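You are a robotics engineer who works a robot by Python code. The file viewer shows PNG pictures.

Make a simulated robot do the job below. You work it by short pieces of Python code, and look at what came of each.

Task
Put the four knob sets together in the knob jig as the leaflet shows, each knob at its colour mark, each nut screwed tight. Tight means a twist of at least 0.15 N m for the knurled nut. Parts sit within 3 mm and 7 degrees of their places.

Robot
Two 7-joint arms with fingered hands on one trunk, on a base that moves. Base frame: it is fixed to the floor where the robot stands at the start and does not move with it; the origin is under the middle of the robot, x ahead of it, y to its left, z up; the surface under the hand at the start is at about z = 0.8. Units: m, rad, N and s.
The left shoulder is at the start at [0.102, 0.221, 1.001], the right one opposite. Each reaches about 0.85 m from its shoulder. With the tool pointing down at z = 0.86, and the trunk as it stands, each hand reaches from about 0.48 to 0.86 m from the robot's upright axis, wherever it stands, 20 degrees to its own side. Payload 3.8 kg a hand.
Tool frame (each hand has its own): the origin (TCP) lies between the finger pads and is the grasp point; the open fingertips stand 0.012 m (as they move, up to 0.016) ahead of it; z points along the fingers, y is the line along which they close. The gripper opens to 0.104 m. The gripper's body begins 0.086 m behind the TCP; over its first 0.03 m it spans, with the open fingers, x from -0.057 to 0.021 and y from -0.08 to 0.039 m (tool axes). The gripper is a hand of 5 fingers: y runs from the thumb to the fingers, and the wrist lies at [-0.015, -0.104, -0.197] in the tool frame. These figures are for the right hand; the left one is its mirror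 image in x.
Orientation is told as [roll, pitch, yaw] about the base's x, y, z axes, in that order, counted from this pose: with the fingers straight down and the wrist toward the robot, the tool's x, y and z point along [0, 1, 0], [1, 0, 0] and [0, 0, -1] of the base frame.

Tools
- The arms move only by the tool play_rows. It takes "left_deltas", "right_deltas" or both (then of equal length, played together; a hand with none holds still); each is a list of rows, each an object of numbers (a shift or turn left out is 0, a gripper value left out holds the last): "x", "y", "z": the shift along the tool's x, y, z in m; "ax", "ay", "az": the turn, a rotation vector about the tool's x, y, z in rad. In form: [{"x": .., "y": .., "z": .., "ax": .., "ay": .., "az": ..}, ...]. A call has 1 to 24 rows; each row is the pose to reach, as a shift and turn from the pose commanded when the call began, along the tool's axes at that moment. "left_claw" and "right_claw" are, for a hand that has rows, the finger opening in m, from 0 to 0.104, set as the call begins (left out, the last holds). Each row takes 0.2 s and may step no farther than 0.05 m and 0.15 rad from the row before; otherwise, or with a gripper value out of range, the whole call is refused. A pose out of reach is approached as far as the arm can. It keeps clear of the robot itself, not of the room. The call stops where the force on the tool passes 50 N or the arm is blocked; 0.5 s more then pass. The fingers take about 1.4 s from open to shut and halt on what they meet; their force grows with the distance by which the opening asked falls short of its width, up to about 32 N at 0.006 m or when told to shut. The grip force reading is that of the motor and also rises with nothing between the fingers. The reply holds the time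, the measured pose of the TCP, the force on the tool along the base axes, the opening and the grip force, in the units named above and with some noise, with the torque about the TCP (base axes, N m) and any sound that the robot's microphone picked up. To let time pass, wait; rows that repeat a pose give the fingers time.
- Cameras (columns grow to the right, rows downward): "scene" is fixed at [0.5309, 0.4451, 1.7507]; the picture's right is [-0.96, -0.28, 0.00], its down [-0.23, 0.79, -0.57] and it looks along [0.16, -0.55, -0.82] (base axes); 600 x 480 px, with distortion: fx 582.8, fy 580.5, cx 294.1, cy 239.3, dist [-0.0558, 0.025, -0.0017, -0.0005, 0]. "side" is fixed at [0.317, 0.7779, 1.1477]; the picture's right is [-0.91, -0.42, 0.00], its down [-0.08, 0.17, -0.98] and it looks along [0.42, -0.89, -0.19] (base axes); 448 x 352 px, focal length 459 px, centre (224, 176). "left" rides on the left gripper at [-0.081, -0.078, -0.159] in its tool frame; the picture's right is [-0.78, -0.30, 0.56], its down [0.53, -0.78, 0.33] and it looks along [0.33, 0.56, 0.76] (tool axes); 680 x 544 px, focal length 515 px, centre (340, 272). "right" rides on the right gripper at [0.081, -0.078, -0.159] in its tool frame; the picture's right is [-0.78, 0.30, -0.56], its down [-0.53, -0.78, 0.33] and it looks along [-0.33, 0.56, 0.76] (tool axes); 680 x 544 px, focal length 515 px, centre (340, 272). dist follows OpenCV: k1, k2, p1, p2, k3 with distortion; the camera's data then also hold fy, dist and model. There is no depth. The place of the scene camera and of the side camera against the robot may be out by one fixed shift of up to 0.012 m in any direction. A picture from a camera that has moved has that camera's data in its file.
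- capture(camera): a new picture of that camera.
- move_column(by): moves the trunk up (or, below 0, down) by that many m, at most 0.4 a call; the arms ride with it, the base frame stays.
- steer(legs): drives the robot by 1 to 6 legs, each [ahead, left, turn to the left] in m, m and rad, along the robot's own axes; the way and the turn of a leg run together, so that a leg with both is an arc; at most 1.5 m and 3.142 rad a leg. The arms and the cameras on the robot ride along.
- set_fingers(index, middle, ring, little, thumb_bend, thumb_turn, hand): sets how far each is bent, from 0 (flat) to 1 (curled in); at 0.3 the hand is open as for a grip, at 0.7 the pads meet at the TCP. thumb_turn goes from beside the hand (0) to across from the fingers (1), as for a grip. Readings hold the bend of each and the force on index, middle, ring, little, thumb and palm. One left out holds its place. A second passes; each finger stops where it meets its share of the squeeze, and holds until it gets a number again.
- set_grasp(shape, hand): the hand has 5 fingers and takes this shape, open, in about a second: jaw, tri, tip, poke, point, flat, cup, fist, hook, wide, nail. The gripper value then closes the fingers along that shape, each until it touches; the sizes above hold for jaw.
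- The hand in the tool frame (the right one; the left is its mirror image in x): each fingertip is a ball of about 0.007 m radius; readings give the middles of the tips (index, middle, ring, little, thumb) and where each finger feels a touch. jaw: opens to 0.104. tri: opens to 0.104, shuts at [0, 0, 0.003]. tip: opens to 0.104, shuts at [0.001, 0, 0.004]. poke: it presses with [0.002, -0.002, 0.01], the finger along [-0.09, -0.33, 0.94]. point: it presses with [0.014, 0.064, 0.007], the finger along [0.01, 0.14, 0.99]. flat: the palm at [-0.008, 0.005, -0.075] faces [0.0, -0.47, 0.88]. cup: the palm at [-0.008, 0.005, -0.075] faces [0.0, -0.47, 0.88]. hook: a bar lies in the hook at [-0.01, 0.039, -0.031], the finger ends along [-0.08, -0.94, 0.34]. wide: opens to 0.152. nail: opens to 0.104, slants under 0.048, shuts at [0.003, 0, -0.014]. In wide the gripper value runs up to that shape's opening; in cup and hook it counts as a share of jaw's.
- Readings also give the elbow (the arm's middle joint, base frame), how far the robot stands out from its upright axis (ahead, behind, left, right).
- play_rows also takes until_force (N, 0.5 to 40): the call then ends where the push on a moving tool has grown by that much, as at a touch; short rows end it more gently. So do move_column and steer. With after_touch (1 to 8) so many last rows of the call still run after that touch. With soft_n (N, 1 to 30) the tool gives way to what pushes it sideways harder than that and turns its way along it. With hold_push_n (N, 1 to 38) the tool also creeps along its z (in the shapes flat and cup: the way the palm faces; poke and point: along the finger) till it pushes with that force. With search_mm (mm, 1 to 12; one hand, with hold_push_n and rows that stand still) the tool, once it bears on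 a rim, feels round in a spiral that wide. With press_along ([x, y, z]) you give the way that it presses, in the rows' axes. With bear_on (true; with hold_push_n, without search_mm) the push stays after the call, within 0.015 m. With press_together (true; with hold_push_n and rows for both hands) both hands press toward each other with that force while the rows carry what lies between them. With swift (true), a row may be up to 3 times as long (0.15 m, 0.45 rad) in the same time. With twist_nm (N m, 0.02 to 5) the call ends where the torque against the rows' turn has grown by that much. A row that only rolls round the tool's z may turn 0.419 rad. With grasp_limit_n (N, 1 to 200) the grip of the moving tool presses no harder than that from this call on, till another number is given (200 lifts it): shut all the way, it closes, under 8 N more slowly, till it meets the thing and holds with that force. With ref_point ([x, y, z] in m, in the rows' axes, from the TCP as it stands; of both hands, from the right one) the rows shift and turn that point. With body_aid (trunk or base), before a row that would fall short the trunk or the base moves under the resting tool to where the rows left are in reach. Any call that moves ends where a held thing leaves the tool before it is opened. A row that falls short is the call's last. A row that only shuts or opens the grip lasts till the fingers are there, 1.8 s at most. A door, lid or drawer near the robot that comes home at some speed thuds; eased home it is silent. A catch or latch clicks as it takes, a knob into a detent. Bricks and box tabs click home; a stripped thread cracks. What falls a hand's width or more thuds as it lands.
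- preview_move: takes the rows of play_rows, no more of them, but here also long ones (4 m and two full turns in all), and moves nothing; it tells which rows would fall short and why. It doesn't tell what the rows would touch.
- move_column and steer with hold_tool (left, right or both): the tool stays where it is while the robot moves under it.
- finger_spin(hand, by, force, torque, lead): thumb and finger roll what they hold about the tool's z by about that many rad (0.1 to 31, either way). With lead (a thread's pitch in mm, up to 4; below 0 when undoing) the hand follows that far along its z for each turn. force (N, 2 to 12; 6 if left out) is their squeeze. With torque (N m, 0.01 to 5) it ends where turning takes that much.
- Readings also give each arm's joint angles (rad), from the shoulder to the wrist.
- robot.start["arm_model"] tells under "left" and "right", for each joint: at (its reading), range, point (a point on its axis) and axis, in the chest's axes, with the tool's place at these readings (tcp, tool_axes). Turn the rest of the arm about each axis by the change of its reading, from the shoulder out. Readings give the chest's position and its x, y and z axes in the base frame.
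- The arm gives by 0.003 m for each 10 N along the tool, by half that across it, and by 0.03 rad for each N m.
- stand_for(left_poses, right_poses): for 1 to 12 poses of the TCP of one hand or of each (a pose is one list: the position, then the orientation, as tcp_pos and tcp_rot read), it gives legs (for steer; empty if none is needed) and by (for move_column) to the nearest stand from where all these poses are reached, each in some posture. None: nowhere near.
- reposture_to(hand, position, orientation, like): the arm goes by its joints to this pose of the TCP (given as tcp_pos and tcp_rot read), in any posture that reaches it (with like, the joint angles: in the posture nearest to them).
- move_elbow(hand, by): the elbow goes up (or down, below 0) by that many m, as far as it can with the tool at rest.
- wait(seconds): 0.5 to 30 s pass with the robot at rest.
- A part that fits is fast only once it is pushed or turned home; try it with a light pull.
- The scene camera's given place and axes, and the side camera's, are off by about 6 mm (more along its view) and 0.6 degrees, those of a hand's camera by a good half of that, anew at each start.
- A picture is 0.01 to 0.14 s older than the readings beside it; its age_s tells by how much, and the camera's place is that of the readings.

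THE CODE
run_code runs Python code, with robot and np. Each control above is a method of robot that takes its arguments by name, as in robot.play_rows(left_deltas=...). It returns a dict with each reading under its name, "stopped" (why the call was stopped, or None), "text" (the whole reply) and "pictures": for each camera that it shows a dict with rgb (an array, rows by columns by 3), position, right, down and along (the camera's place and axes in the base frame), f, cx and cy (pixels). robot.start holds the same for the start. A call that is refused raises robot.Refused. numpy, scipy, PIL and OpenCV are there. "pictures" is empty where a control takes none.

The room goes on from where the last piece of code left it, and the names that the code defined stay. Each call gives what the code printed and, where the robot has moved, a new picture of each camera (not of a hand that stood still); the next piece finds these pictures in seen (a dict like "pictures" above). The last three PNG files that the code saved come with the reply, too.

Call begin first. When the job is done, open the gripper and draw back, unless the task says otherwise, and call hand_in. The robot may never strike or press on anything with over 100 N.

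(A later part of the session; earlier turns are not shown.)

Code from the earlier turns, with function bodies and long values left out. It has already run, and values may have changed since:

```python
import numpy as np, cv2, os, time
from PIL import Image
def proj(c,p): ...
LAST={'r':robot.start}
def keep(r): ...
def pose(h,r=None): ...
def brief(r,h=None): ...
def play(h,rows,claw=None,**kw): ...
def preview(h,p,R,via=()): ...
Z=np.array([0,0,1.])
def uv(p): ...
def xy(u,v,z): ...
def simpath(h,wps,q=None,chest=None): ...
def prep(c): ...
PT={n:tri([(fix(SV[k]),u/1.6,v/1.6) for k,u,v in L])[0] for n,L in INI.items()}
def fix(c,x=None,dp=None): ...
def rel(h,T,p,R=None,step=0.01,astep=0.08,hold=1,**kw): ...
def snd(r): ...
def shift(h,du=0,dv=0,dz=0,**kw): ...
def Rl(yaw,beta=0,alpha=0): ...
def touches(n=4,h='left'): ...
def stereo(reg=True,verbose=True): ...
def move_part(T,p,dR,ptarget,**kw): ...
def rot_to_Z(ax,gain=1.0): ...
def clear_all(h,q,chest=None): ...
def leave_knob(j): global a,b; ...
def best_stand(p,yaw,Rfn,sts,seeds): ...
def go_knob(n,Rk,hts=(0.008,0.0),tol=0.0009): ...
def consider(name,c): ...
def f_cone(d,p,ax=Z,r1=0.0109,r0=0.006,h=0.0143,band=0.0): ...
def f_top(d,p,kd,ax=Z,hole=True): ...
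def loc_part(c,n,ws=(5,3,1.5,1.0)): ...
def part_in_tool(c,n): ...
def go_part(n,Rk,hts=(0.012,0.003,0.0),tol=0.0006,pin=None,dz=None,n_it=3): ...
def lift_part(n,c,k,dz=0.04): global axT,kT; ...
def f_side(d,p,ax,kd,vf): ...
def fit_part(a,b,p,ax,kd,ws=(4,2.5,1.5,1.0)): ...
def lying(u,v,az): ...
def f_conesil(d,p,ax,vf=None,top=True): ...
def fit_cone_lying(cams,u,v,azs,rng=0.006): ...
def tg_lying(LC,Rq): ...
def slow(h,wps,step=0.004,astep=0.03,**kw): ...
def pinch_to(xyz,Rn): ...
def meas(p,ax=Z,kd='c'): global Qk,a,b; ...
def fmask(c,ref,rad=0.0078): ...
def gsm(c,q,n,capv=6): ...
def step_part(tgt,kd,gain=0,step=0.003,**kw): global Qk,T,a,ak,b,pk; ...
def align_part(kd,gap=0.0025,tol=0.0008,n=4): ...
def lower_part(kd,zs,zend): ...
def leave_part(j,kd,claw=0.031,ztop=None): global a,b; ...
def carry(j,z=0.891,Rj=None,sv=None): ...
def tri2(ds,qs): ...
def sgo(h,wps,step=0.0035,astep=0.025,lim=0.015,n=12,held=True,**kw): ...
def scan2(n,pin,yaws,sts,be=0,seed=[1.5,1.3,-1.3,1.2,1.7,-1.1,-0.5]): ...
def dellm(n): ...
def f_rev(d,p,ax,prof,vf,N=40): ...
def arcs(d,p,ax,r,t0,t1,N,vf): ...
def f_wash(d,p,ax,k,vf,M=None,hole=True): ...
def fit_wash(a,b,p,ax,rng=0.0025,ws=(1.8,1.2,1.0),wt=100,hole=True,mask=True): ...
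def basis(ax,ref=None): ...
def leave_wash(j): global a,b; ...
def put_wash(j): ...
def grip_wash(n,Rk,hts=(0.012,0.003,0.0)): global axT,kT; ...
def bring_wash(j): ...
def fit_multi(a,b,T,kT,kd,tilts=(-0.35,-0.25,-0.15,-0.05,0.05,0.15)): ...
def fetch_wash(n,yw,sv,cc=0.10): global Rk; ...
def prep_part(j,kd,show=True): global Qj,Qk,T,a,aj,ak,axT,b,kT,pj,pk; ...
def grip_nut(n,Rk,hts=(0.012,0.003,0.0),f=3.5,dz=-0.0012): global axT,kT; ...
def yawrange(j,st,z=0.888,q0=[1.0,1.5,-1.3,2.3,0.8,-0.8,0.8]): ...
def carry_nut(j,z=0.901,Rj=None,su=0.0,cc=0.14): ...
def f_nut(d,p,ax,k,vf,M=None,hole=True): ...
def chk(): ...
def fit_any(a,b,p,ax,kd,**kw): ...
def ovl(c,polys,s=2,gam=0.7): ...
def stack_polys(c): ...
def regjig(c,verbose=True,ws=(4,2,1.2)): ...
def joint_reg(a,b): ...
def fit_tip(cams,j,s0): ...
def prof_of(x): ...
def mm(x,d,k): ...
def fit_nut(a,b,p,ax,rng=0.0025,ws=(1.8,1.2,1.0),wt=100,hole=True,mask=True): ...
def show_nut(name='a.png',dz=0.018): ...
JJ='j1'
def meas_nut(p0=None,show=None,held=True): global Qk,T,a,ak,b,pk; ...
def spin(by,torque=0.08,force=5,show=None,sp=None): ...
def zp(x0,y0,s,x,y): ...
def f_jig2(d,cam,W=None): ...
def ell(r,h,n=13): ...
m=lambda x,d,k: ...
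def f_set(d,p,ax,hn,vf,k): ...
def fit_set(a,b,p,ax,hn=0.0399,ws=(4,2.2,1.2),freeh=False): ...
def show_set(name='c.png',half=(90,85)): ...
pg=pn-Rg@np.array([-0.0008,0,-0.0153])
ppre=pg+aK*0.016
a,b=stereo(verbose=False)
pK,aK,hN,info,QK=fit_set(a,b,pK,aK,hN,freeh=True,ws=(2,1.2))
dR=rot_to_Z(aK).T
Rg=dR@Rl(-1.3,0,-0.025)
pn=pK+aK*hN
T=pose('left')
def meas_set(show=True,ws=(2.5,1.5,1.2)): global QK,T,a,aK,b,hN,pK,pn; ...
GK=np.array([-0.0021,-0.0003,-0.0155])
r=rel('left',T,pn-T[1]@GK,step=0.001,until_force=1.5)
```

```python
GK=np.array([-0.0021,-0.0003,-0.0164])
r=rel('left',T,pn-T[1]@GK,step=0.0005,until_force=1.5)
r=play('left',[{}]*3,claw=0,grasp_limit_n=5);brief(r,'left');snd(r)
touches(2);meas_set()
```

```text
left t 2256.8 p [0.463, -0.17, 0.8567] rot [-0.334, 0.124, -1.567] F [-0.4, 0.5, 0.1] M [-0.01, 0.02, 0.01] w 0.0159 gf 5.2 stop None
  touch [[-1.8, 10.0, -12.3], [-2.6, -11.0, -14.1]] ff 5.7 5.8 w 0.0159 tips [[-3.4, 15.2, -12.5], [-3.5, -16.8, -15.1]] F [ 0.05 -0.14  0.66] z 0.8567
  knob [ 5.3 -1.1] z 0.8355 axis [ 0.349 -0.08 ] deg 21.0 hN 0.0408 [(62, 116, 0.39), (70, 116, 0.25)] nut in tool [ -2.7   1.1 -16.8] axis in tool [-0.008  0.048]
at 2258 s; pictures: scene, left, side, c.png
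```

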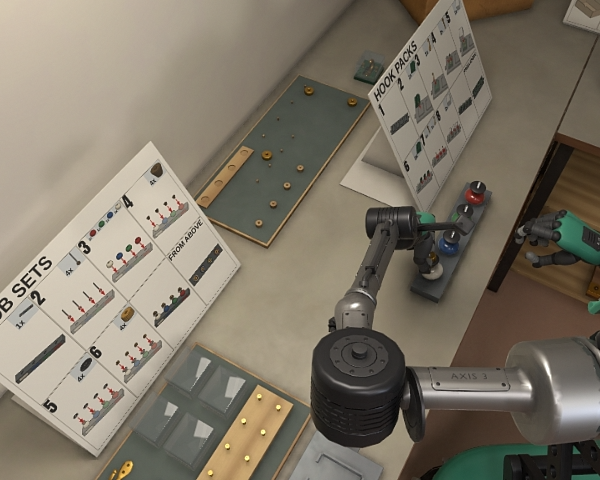

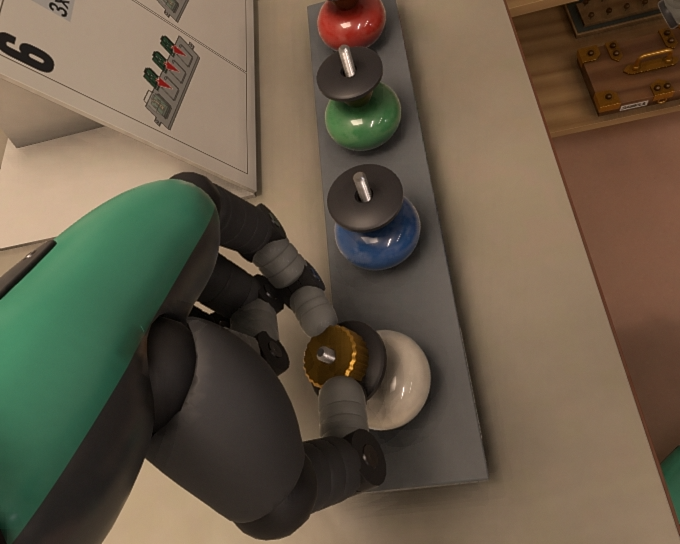

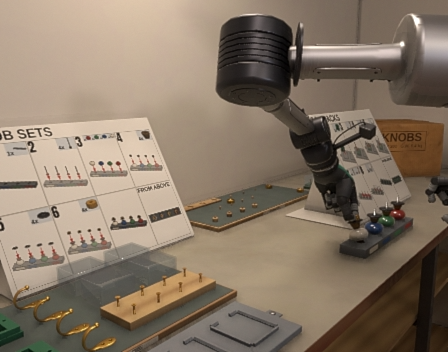

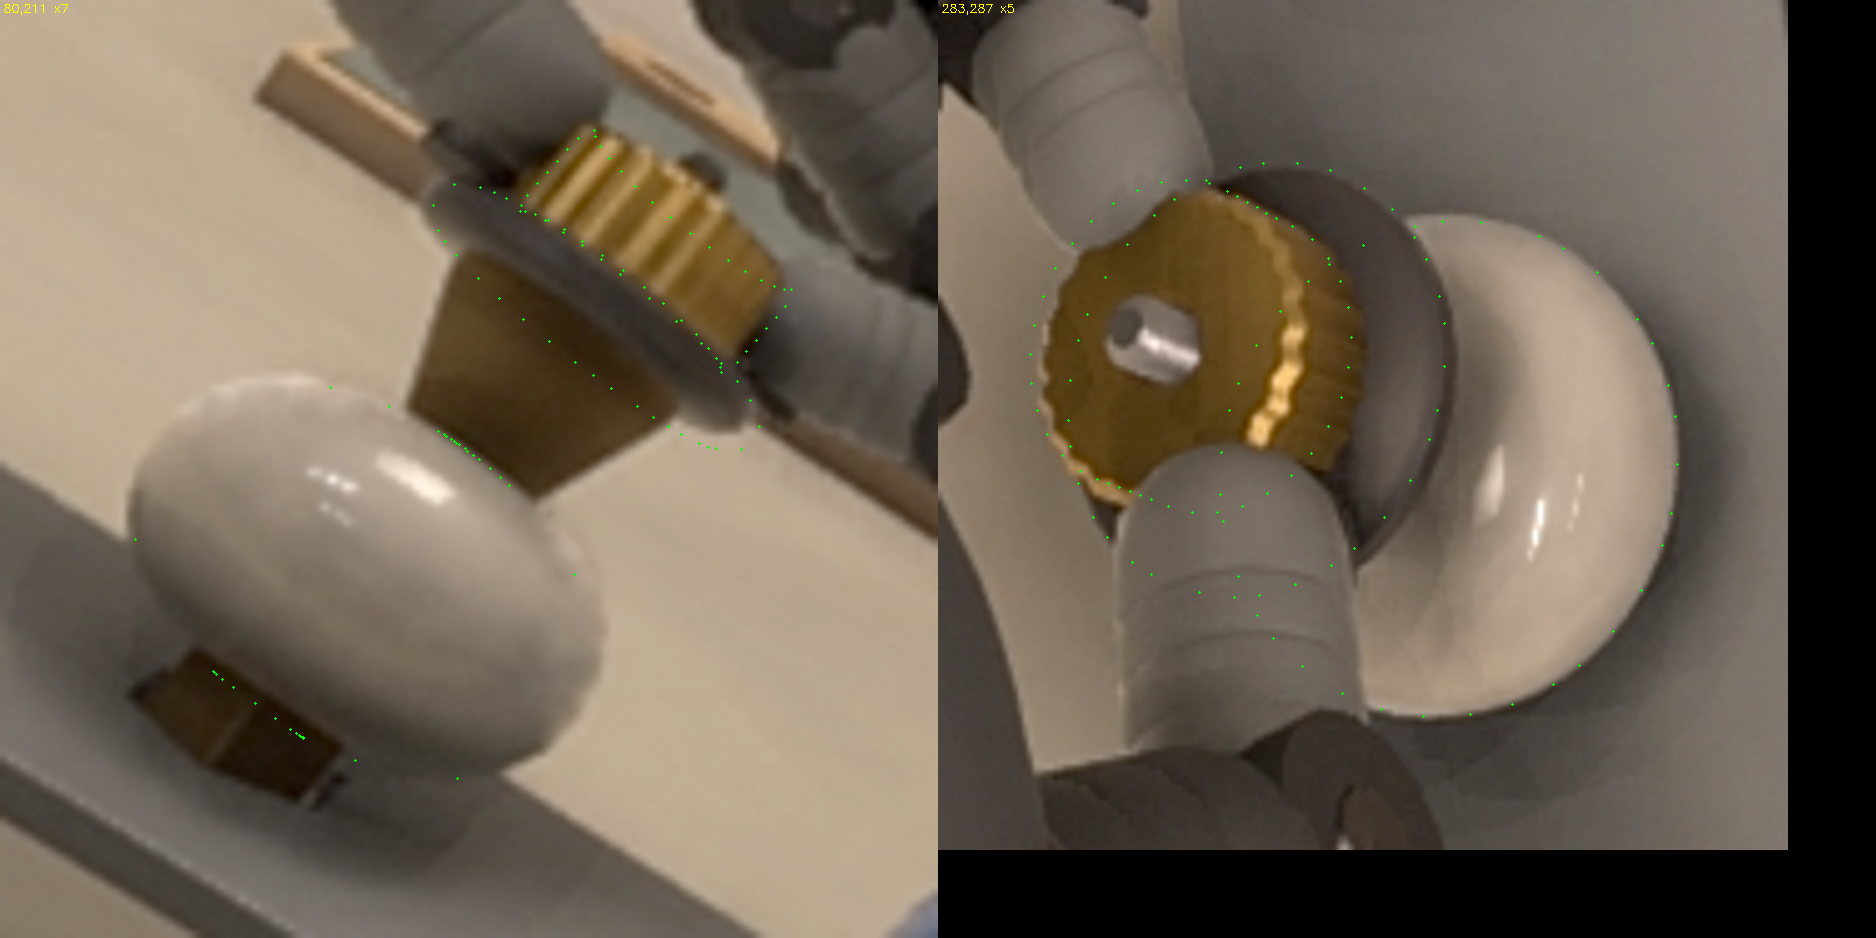

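```python
def fit_set_ms(a,b,p,ax,hn):
    cs=[fmask(a,a),fmask(b,a)];best=None
    for da_,db_ in [(0,0),(0.02,0),(-0.02,0),(0,0.02),(0,-0.02)]:
        a0=ax+xy(da_,db_,0);a0/=np.linalg.norm(a0)
        p1,a1,h1,info,Q=fit_set(a,b,p,a0,hn,ws=(2.2,1.5,1.2),freeh=True)
        s=sum(gsm(c,*f_set(fix(c),p1,a1,h1,(p1,a1),k)) for k,c in enumerate(cs))
        if best is None or s>best[0]:best=(s,p1,a1,h1,info,Q)
    return best[1:]
def meas_set(show=True,new=True):
    global a,b,T,pK,aK,hN,QK,pn
    if new: a,b=stereo(verbose=False)
    T=fix(a)['T']
    pK,aK,hN,info,QK=fit_set_ms(a,b,pK,aK,hN);pn=pK+aK*hN
    print('  knob',np.round(uv(pK-PT[JJ])[:2]*1000,1),'z',round(pK[2],4),'axis',np.round(uv(aK)[:2],3),'deg',round(np.degrees(np.arccos(aK[2])),1),'hN',round(hN,4),info,'nut in tool',np.round(T[1].T@(pn-T[0])*1000,1),'axis in tool',np.round((T[1].T@aK)[:2],3))
    if show:show_set()
meas_set(False,False)
def right_step(f,zs=0.8346):
    global pK,aK
    ph=pK-aK*0.012;tgt=np.r_[PT[JJ][:2],zs-0.012]
    dR=rot_to_Z(aK,f)
    T0=T
    r=move_part(T,ph,dR,ph+(tgt-ph)*f,step=0.0015,astep=0.02,until_force=2.0);brief(r,'left')
    pK=ph+(tgt-ph)*f+dR@aK*0.012;aK=dR@aK
    if r['stopped']:
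        T1=pose('left');print('stopped early')
    touches(2)
right_step(0.33);meas_set()
```

```text
knob [ 5.5 -1.3] z 0.8356 axis [ 0.321 -0.038] deg 18.9 hN 0.0406 [(67, 116, 0.26), (63, 116, 0.26)] nut in tool [ -3.4  -0.6 -16.8] axis in tool [-0.027 -0.001]
left t 2259.9 p [0.4592, -0.1688, 0.8588] rot [-0.234, 0.079, -1.557] F [-0.4, 0.3, -0.4] M [0.02, -0.01, 0.0] w 0.0158 gf 5.0 stop None
  touch [[-2.3, 9.6, -12.3], [-2.0, -11.4, -14.0]] ff 5.2 5.1 w 0.0158 tips [[-3.4, 15.2, -12.5], [-3.5, -16.8, -15.1]] F [-0.14  0.03 -1.03] z 0.8587
  knob [ 3.8 -1. ] z 0.8362 axis [ 0.22  -0.019] deg 12.8 hN 0.0403 [(63, 116, 0.25), (74, 116, 0.36)] nut in tool [ -3.3  -0.8 -16.6] axis in tool [-0.025 -0.002]
at 2261 s; pictures: scene, left, side, c.png
```

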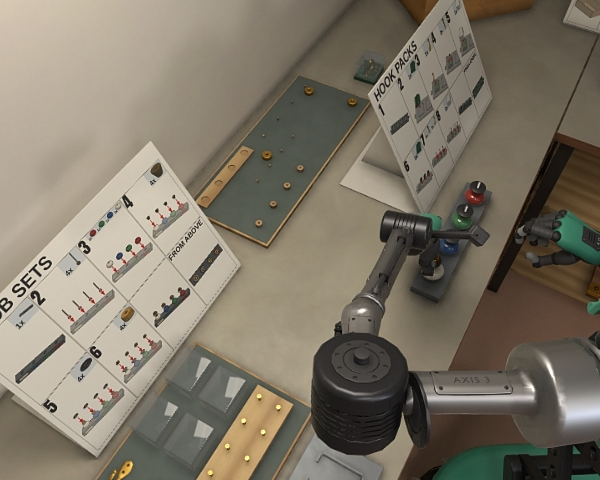

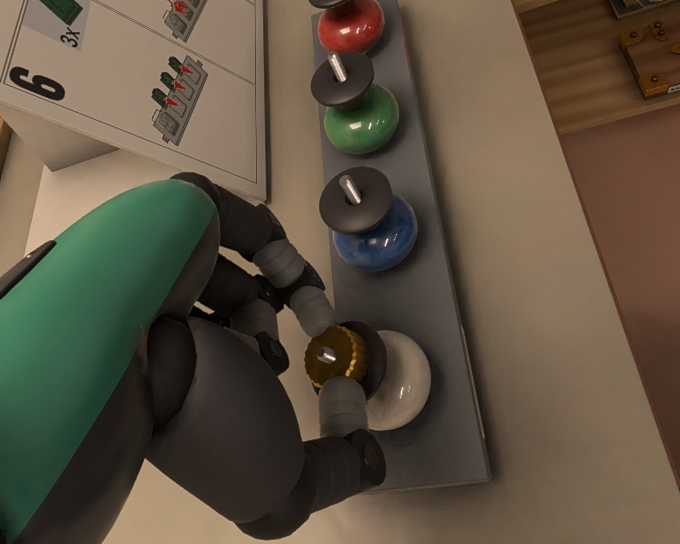

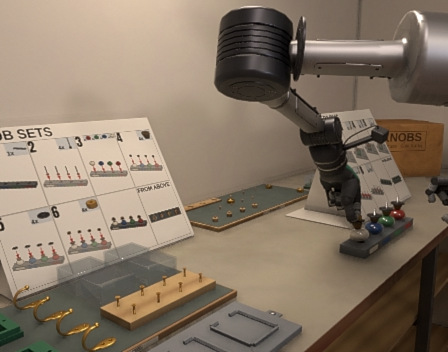

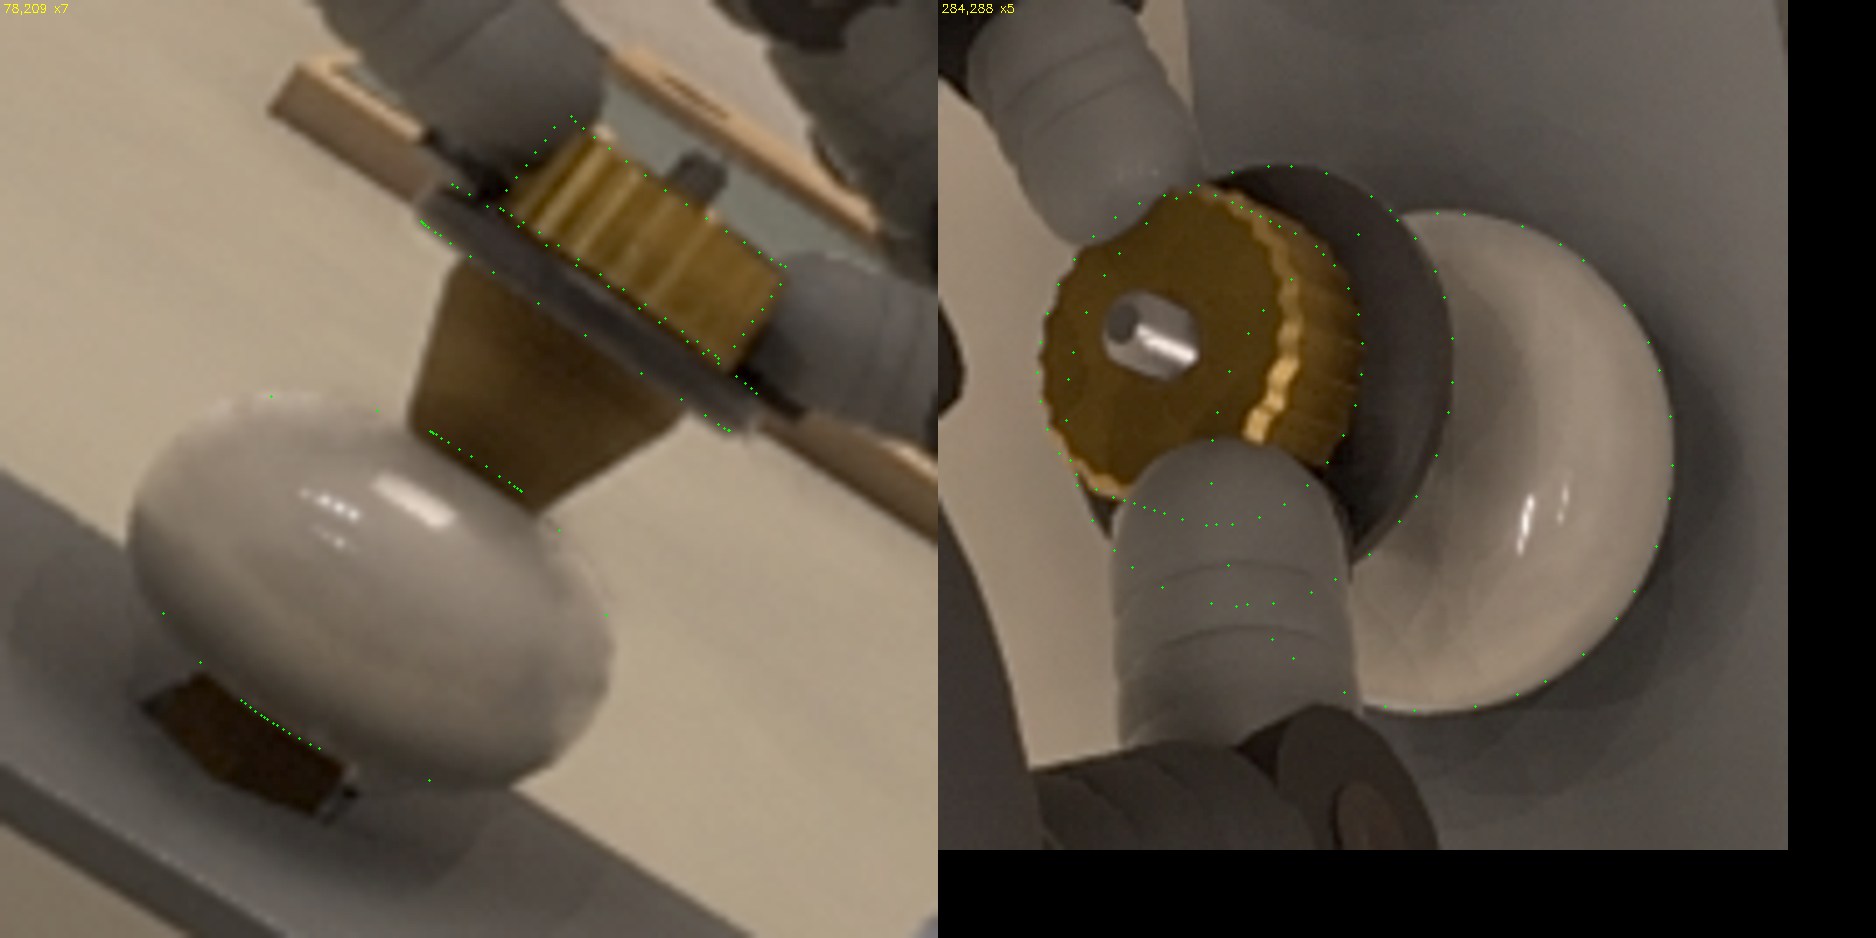

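```python
right_step(0.5);meas_set(False)
right_step(1.0);meas_set()
```

```text
left t 2263.1 p [0.4553, -0.1687, 0.8597] rot [-0.13, 0.044, -1.55] F [-0.1, 0.3, -1.5] M [-0.02, -0.03, 0.0] w 0.0159 gf 5.1 stop None
  touch [[-2.1, 10.0, -12.0], [-1.0, -10.4, -13.0]] ff 5.9 5.9 w 0.0159 tips [[-3.4, 15.2, -12.5], [-1.1, -17.0, -14.6]] F [-0.42  0.57 -1.01] z 0.8596
  knob [ 1.9 -1. ] z 0.8351 axis [ 0.111 -0.028] deg 6.6 hN 0.0405 [(60, 116, 0.19), (84, 116, 0.37)] nut in tool [ -2.8  -0.3 -16.2] axis in tool [-0.029  0.013]
left t 2266.2 p [0.4518, -0.1628, 0.8577] rot [-0.032, -0.011, -1.544] F [-0.2, -0.4, -0.1] M [-0.05, -0.02, -0.02] w 0.0159 gf 5.0 stop None
  touch [[-2.3, 10.0, -11.3], [-1.6, -11.4, -13.4]] ff 6.0 5.7 w 0.0159 tips [[-3.4, 15.2, -12.5], [-1.1, -17.0, -14.6]] F [-0.08 -0.86 -0.18] z 0.8577
  knob [-0.   0.4] z 0.8345 axis [0.02 0.03] deg 2.1 hN 0.04 [(65, 116, 0.22), (79, 116, 0.38)] nut in tool [ -2.6  -0.8 -15.8] axis in tool [-0.004 -0.015]
at 2268 s; pictures: scene, left, side, c.png
```

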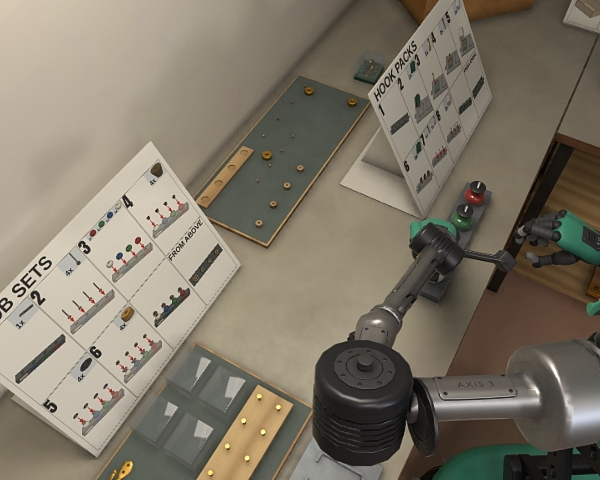

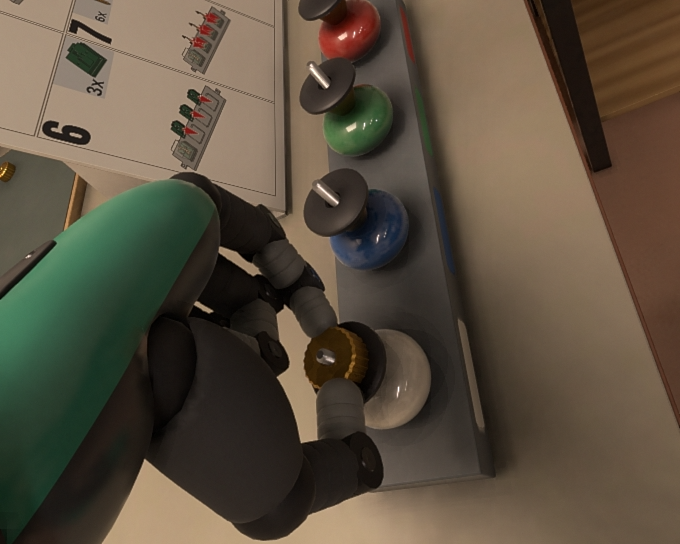

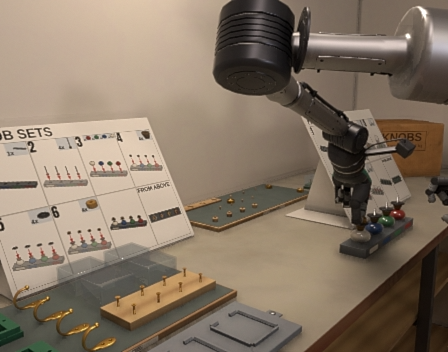

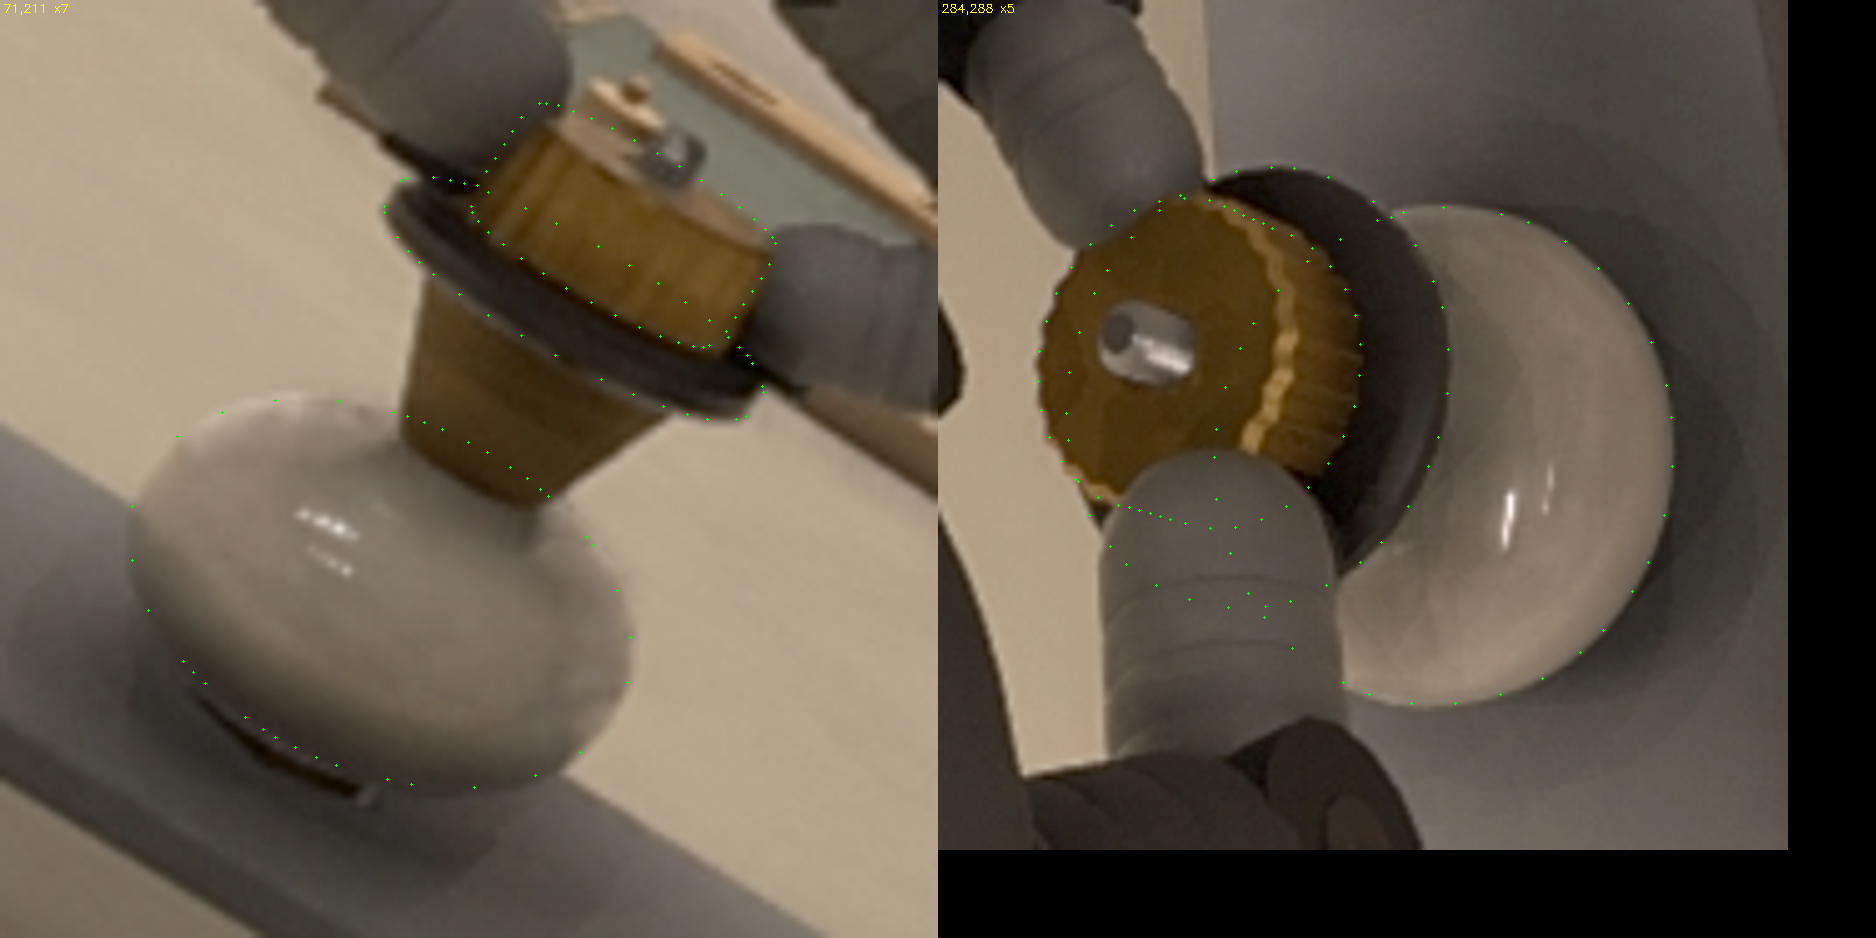

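```python
r=rel('left',T,T[0]-xy(0.0008,0.0012,0),step=0.0005,until_force=2)
r=play('left',[{}]*4,claw=0.031);snd(r)
r=shift('left',dz=0.004,step=0.001,until_force=1.5)
meas_set(False)
r=shift('left',dz=0.036,step=0.003,until_force=1.5)
r=keep(robot.set_grasp(shape='tri',hand='left'))
print(np.round(np.array(r['left_fingertips'])*1000,1).tolist(), r['left_width'])
for w in (0.04,0.03,0.02):
    r=play('left',[{}]*3,claw=w);print(w,np.round(np.array(r['left_fingertips'])*1000,1).tolist(), r['left_width'])
meas_set()
Image.fromarray(b['rgb']).save('b.png')
```

```text
knob [-0.4 -0.7] z 0.8341 axis [-0.003  0.007] deg 0.4 hN 0.0402 [(77, 116, 0.34), (101, 116, 0.33)] nut in tool [ -2.   -0.2 -11. ] axis in tool [-0.032  0.001]
[[-6.4, 57.2, 2.9], [8.5, 56.2, 3.9], [25.4, -6.9, -55.1], [37.3, -8.1, -61.3], [-1.9, -57.7, 2.7]] 0.0946
0.04 [[-8.0, 27.3, 3.8], [8.5, 27.1, 4.2], [25.4, -6.9, -55.1], [37.3, -8.1, -61.3], [0.3, -28.1, 3.7]] 0.0402
0.03 [[-8.8, 22.6, 4.2], [9.5, 22.2, 4.2], [25.4, -6.9, -55.1], [35.8, -8.4, -61.7], [0.3, -21.9, 3.3]] 0.0297
0.02 [[-9.0, 16.7, 3.6], [9.0, 16.4, 3.6], [25.4, -6.9, -55.1], [35.8, -8.4, -61.7], [0.2, -16.5, 2.8]] 0.0198
  knob [-0.3 -0.8] z 0.8342 axis [-0.01   0.005] deg 0.6 hN 0.0401 [(80, 116, 0.27), (103, 116, 0.38)] nut in tool [-1.7 -0.1 25.1] axis in tool [-0.04   0.003]
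at 2281 s; pictures: scene, left, side, c.png, b.png
```

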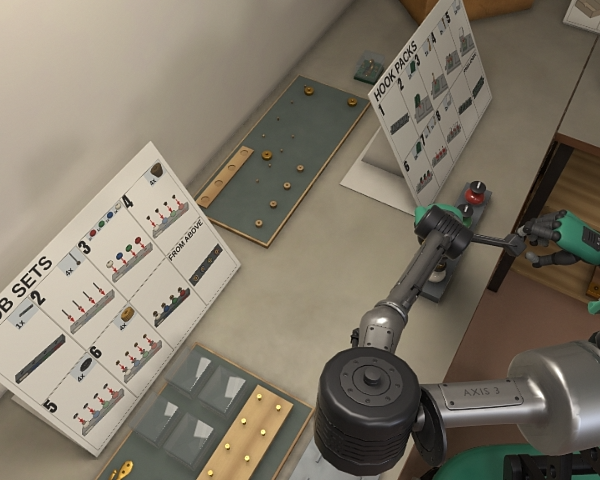

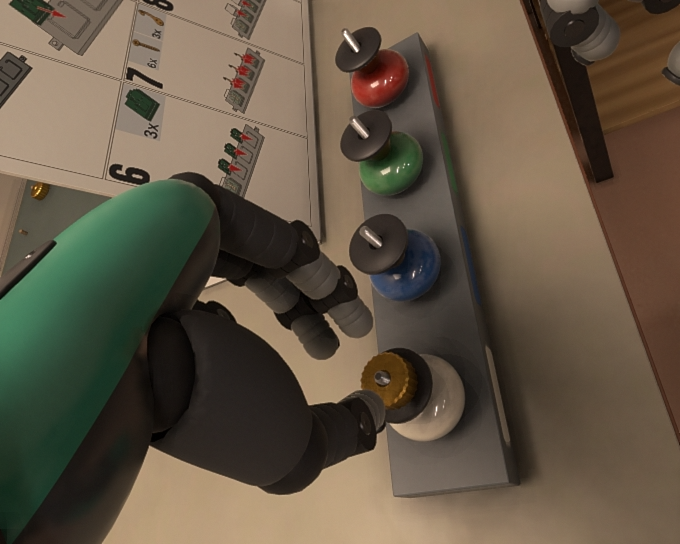

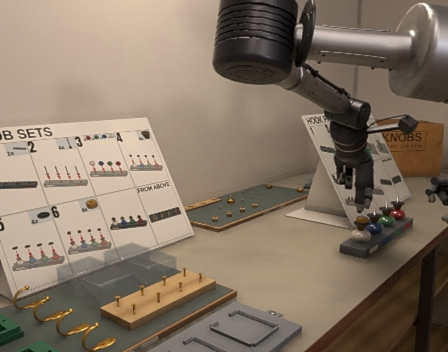

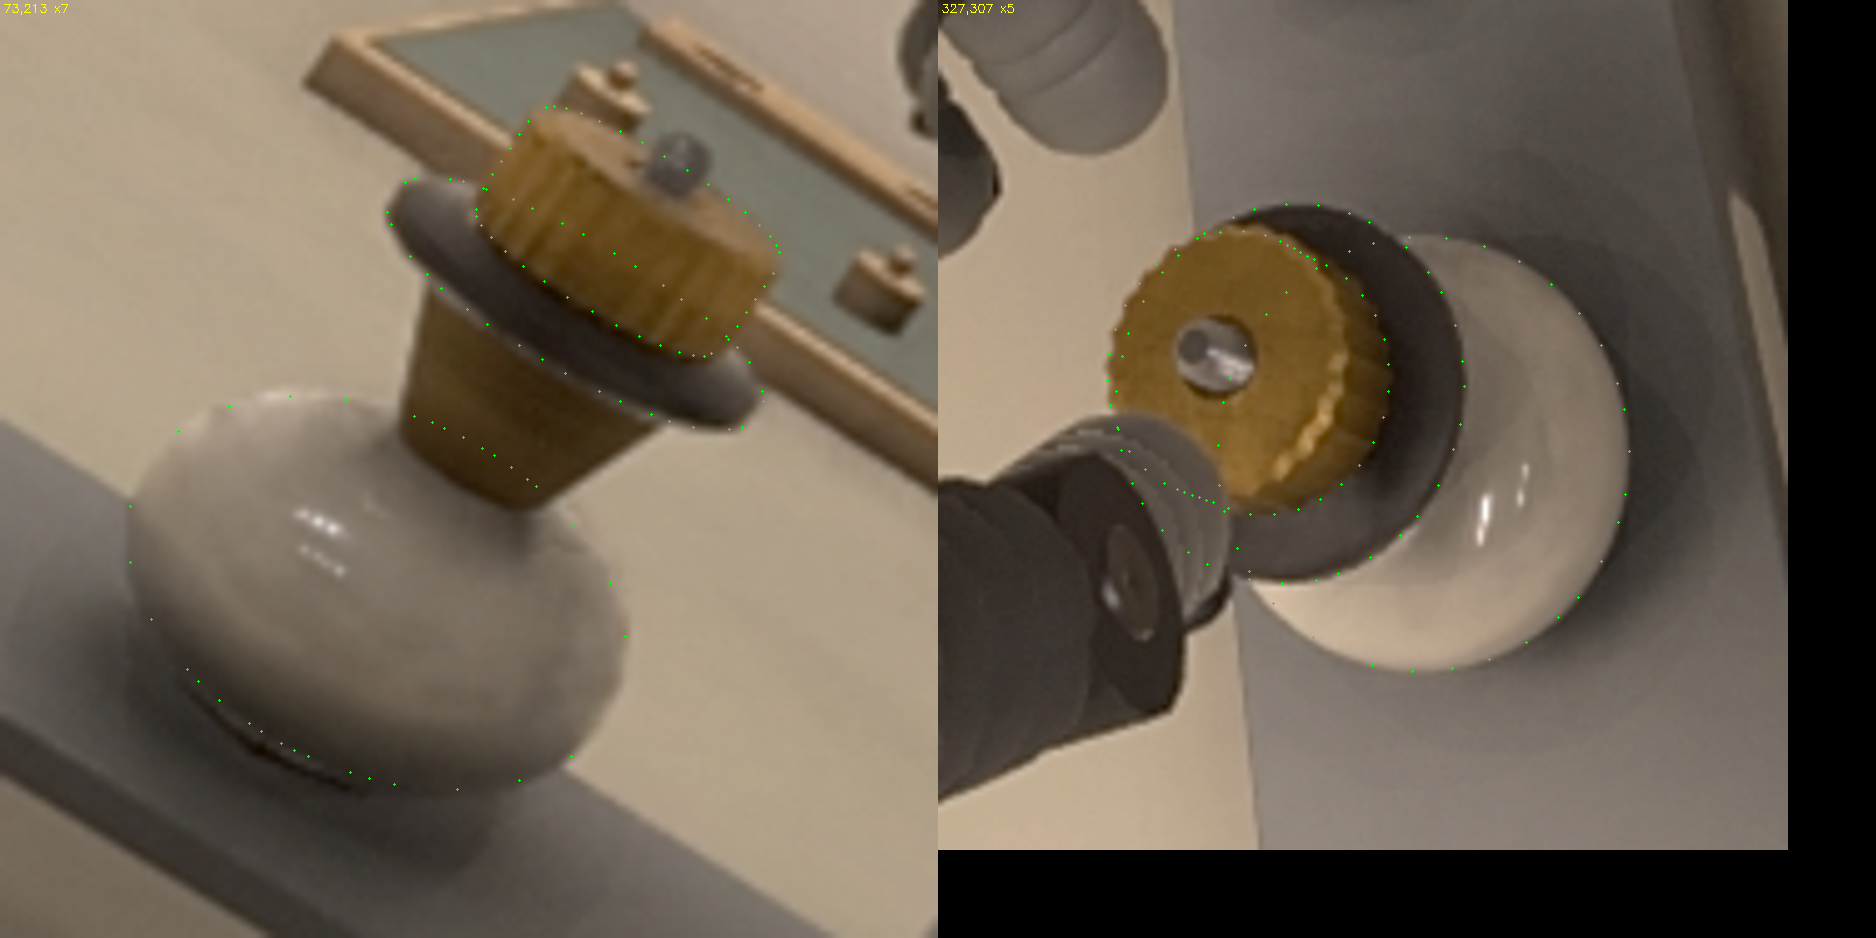

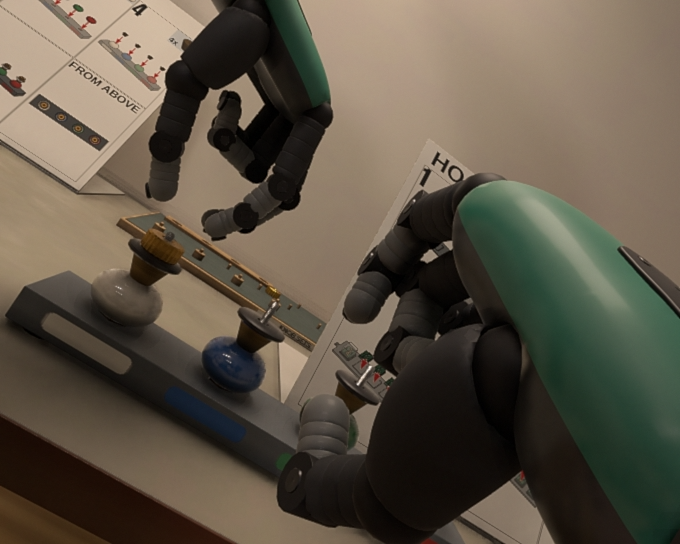

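```python
WUSE=['j1','j2','j3','j4']
def fmask(c,ref,rad=0.0078):
    """mask of the left finger tips in picture c (ref = left picture with tips)"""
    d=fix(c);T=fix(ref)['T'];m=np.zeros(np.asarray(c['rgb']).shape[:2],np.uint8);nail=ref['tips'][0][2]<-0.006
    L=[(0,1),(4,-1)]+([(1,1)] if ref['tips'][1][2]>-0.01 else [])
    for i,sg in L:
        v=np.array([0,sg*0.022,-0.003]) if nail else np.array([0,sg*0.01,-0.018])
        for s in np.linspace(0,1,8):
            p=T[0]+T[1]@(ref['tips'][i]+v*s);q=proj(d,p);z=(p-d['position'])@d['along']
            cv2.circle(m,(int(q[0]*16-8),int(q[1]*16-8)),int(16*d['f']*(rad if i==4 else rad-0.0006)/z),1,-1,shift=4)
    prep(c);o=dict(c);o['mask']=m>0;return o
TK=np.array([0.0001,0.0012,0.0006])
Rw=Rl(-1.2,0,0)
for yw in (-0.8,-1.2,-2.0,-2.6,-3.0):
    print(yw,preview('left',pn,Rl(yw,0,0))[:22],simpath('left',[(pn,Rl(yw,0,0))])[:2])
r=play('left',[{}]*3,claw=0.032)
r=rel('left',T,pn-Rw@TK+Z*0.012,Rw,step=0.003,until_force=1.5);meas_set(False)
r=rel('left',T,pn-Rw@TK+Z*0.002,Rw,step=0.002,until_force=1.5);meas_set(False)
r=rel('left',T,pn-Rw@TK,Rw,step=0.001,until_force=1.5);meas_set()
```

```text
-0.8 every row is in reach
 (array([ 1.0833,  1.6743, -1.3263,  2.4423,  0.6754, -1.0295,  1.3034]), {'hook': (0.126, 'idx'), 'knob': (0.314, 'lit'), 'wall': (0.47, 'lit'), 'table': (0.157, 'wrist')})
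-1.2 every row is in reach
 (array([ 1.0595,  1.7624, -1.3083,  2.3691,  0.9374, -0.6966,  0.7448]), {'hook': (0.127, 'idx'), 'knob': (0.318, 'lit'), 'wall': (0.471, 'lit'), 'table': (0.159, 'wrist')})
-2.0 every row is in reach
 (array([ 1.0884,  1.6787, -1.2746,  2.0843,  1.9424, -0.7571, -0.8065]), {'hook': (0.116, 'lit'), 'knob': (0.299, 'wrist'), 'wall': (0.419, 'wrist'), 'table': (0.159, 'wrist')})
-2.6 every row is in reach
 (array([ 1.1401,  1.4809, -1.244 ,  1.8497,  2.1111, -1.1874, -1.3995]), {'hook': (0.118, 'lit'), 'knob': (0.276, 'wrist'), 'wall': (0.381, 'wrist'), 'table': (0.159, 'wrist')})
-3.0 every row is in reach
 (array([ 1.1787,  1.3347, -1.232 ,  1.723 ,  2.0786, -1.4704, -1.6801]), {'hook': (0.106, 'wrist'), 'knob': (0.277, 'wrist'), 'wall': (0.372, 'wrist'), 'table': (0.161, 'wrist')})
  knob [-0.3 -0.8] z 0.8341 axis [-0.004  0.007] deg 0.5 hN 0.0402 [(88, 116, 0.27), (102, 116, 0.35)] nut in tool [ 0.6  0.7 12.3] axis in tool [ 0.004 -0.007]
  knob [-0.6 -0.7] z 0.8339 axis [0.005 0.006] deg 0.5 hN 0.0403 [(85, 116, 0.38), (105, 116, 0.33)] nut in tool [-0.1  1.2  2.6] axis in tool [ 0.001 -0.003]
  knob [ 0.  -0.9] z 0.8335 axis [-0.013  0.007] deg 0.8 hN 0.0407 [(83, 116, 0.24), (101, 116, 0.38)] nut in tool [-0.   1.8  0.5] axis in tool [-0.003 -0.011]
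at 2288 s; pictures: scene, left, side, c.png
```

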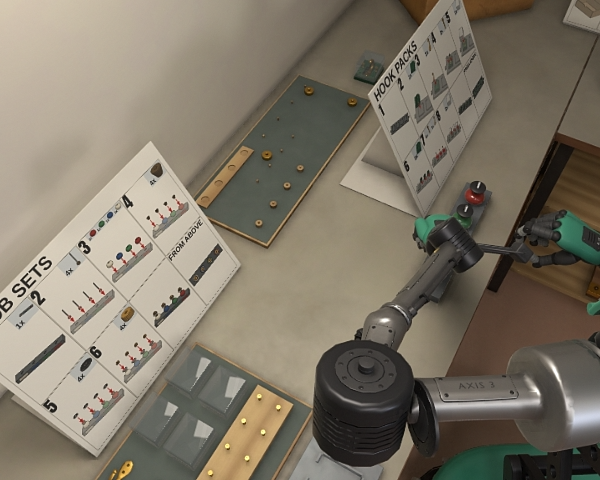

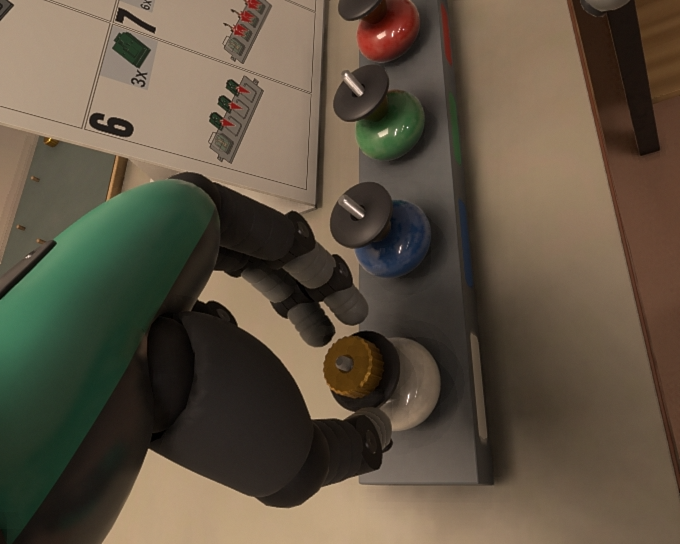

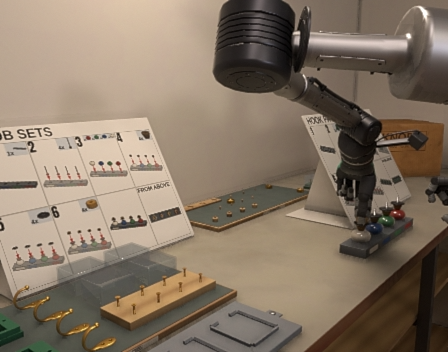

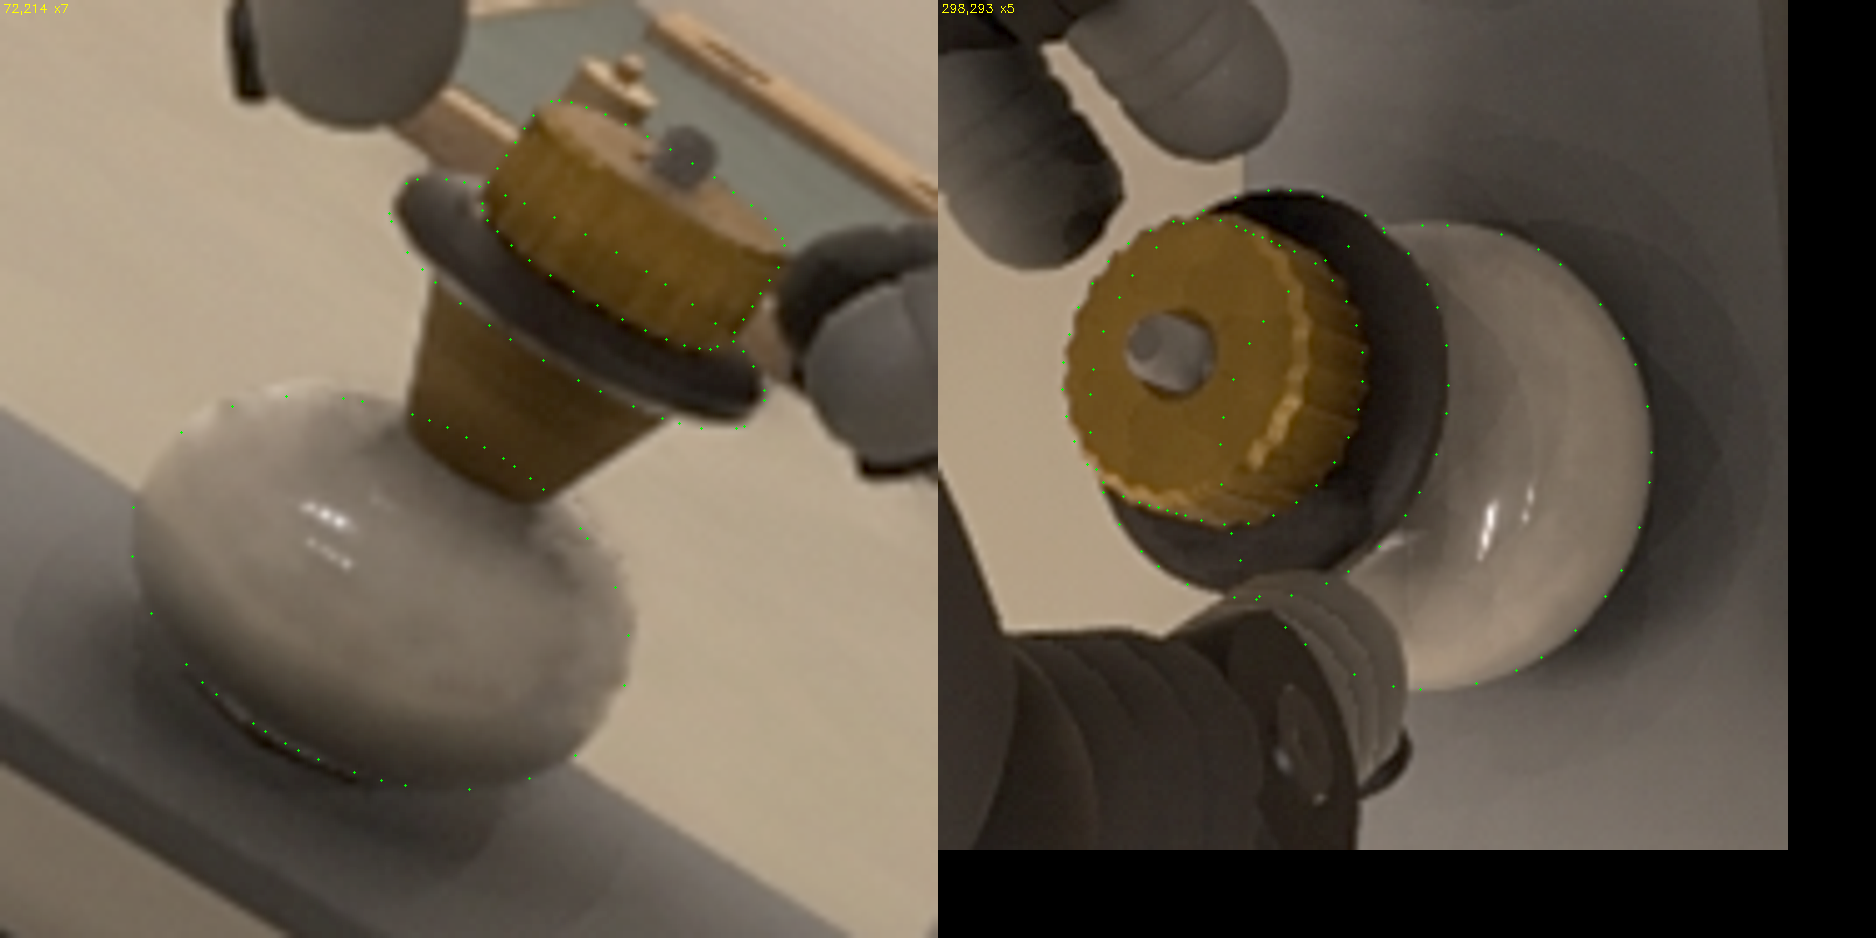

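```python
def touch3(n=3):
    tt=[];F=[];M=[]
    for i in range(n):
        r=keep(robot.wait(seconds=0.5));t=r.get('left_touch') or [None]*5;F.append(r['left_mean force']);M.append(r['left_moment'])
        tt.append([(k if isinstance(k,list) else [np.nan]*3) for k in (t[0],t[1],t[4])])
    import warnings
    with warnings.catch_warnings():
        warnings.simplefilter('ignore');m=np.nanmean(tt,0)
    print('  touch',np.round(m*1000,1).tolist(),'ff',[r['left_finger forces'][i] for i in (0,1,4)],'w',r['left_width'],'tips',np.round(np.array(r['left_fingertips'])[[0,1,4]]*1000,1).tolist(),'F',np.round(np.mean(F,0),2),'M',np.round(np.mean(M,0),3),'z',r['left_tcp_pos'][2])
    return m,np.mean(F,0),np.mean(M,0)
_,F0,M0=touch3(4)
print([k for k in LAST['r'].keys()])
TK=np.array([0.0001,0.0012,0.0])
r=rel('left',T,pn-Rw@TK,Rw,step=0.001,until_force=1.5)
r=play('left',[{}]*3,claw=0,grasp_limit_n=6);snd(r)
touch3();meas_set()
```

```text
touch [[nan, nan, nan], [nan, nan, nan], [nan, nan, nan]] ff [0.0, 0.1, 0.1] w 0.0307 tips [[-9.4, 23.3, 3.4], [8.6, 23.2, 4.0], [0.0, -23.7, 2.7]] F [ 0.13  0.06 -0.02] M [-0.005  0.008  0.   ] z 0.8738
['stopped', 'text', 'time_s', 'left_tcp_pos', 'left_tcp_rot', 'left_force', 'left_mean force', 'left_moment', 'left_width', 'left_finger_force', 'left_shape', 'left_bend', 'left_finger forces', 'left_fingertips', 'left_joint angles', 'left_elbow', 'right_tcp_pos', 'right_tcp_rot', 'right_force', 'right_mean force', 'right_moment', 'right_width', 'right_finger_force', 'right_shape', 'right_bend', 'right_finger forces', 'right_fingertips', 'right_joint angles', 'right_elbow', 'trunk travel left (down, up)', 'robot x, y, heading', 'stands out', 'chest position', 'chest axes', 'pictures']
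  touch [[-5.9, 8.1, 6.2], [4.1, 13.4, 11.9], [0.0, -12.8, 3.2]] ff [3.3, 4.6, 4.5] w 0.0129 tips [[-9.2, 11.5, 4.1], [8.6, 15.0, 4.4], [0.0, -17.6, 3.1]] F [ 0.56 -1.09  0.67] M [-0.043 -0.003  0.007] z 0.874
  knob [-0.9  0.1] z 0.8342 axis [-0.016  0.029] deg 1.9 hN 0.0401 [(54, 116, 0.28), (71, 116, 0.31)] nut in tool [-0.1 -1.9 -0.1] axis in tool [-0.008 -0.031]
at 2294 s; pictures: scene, left, side, c.png
```

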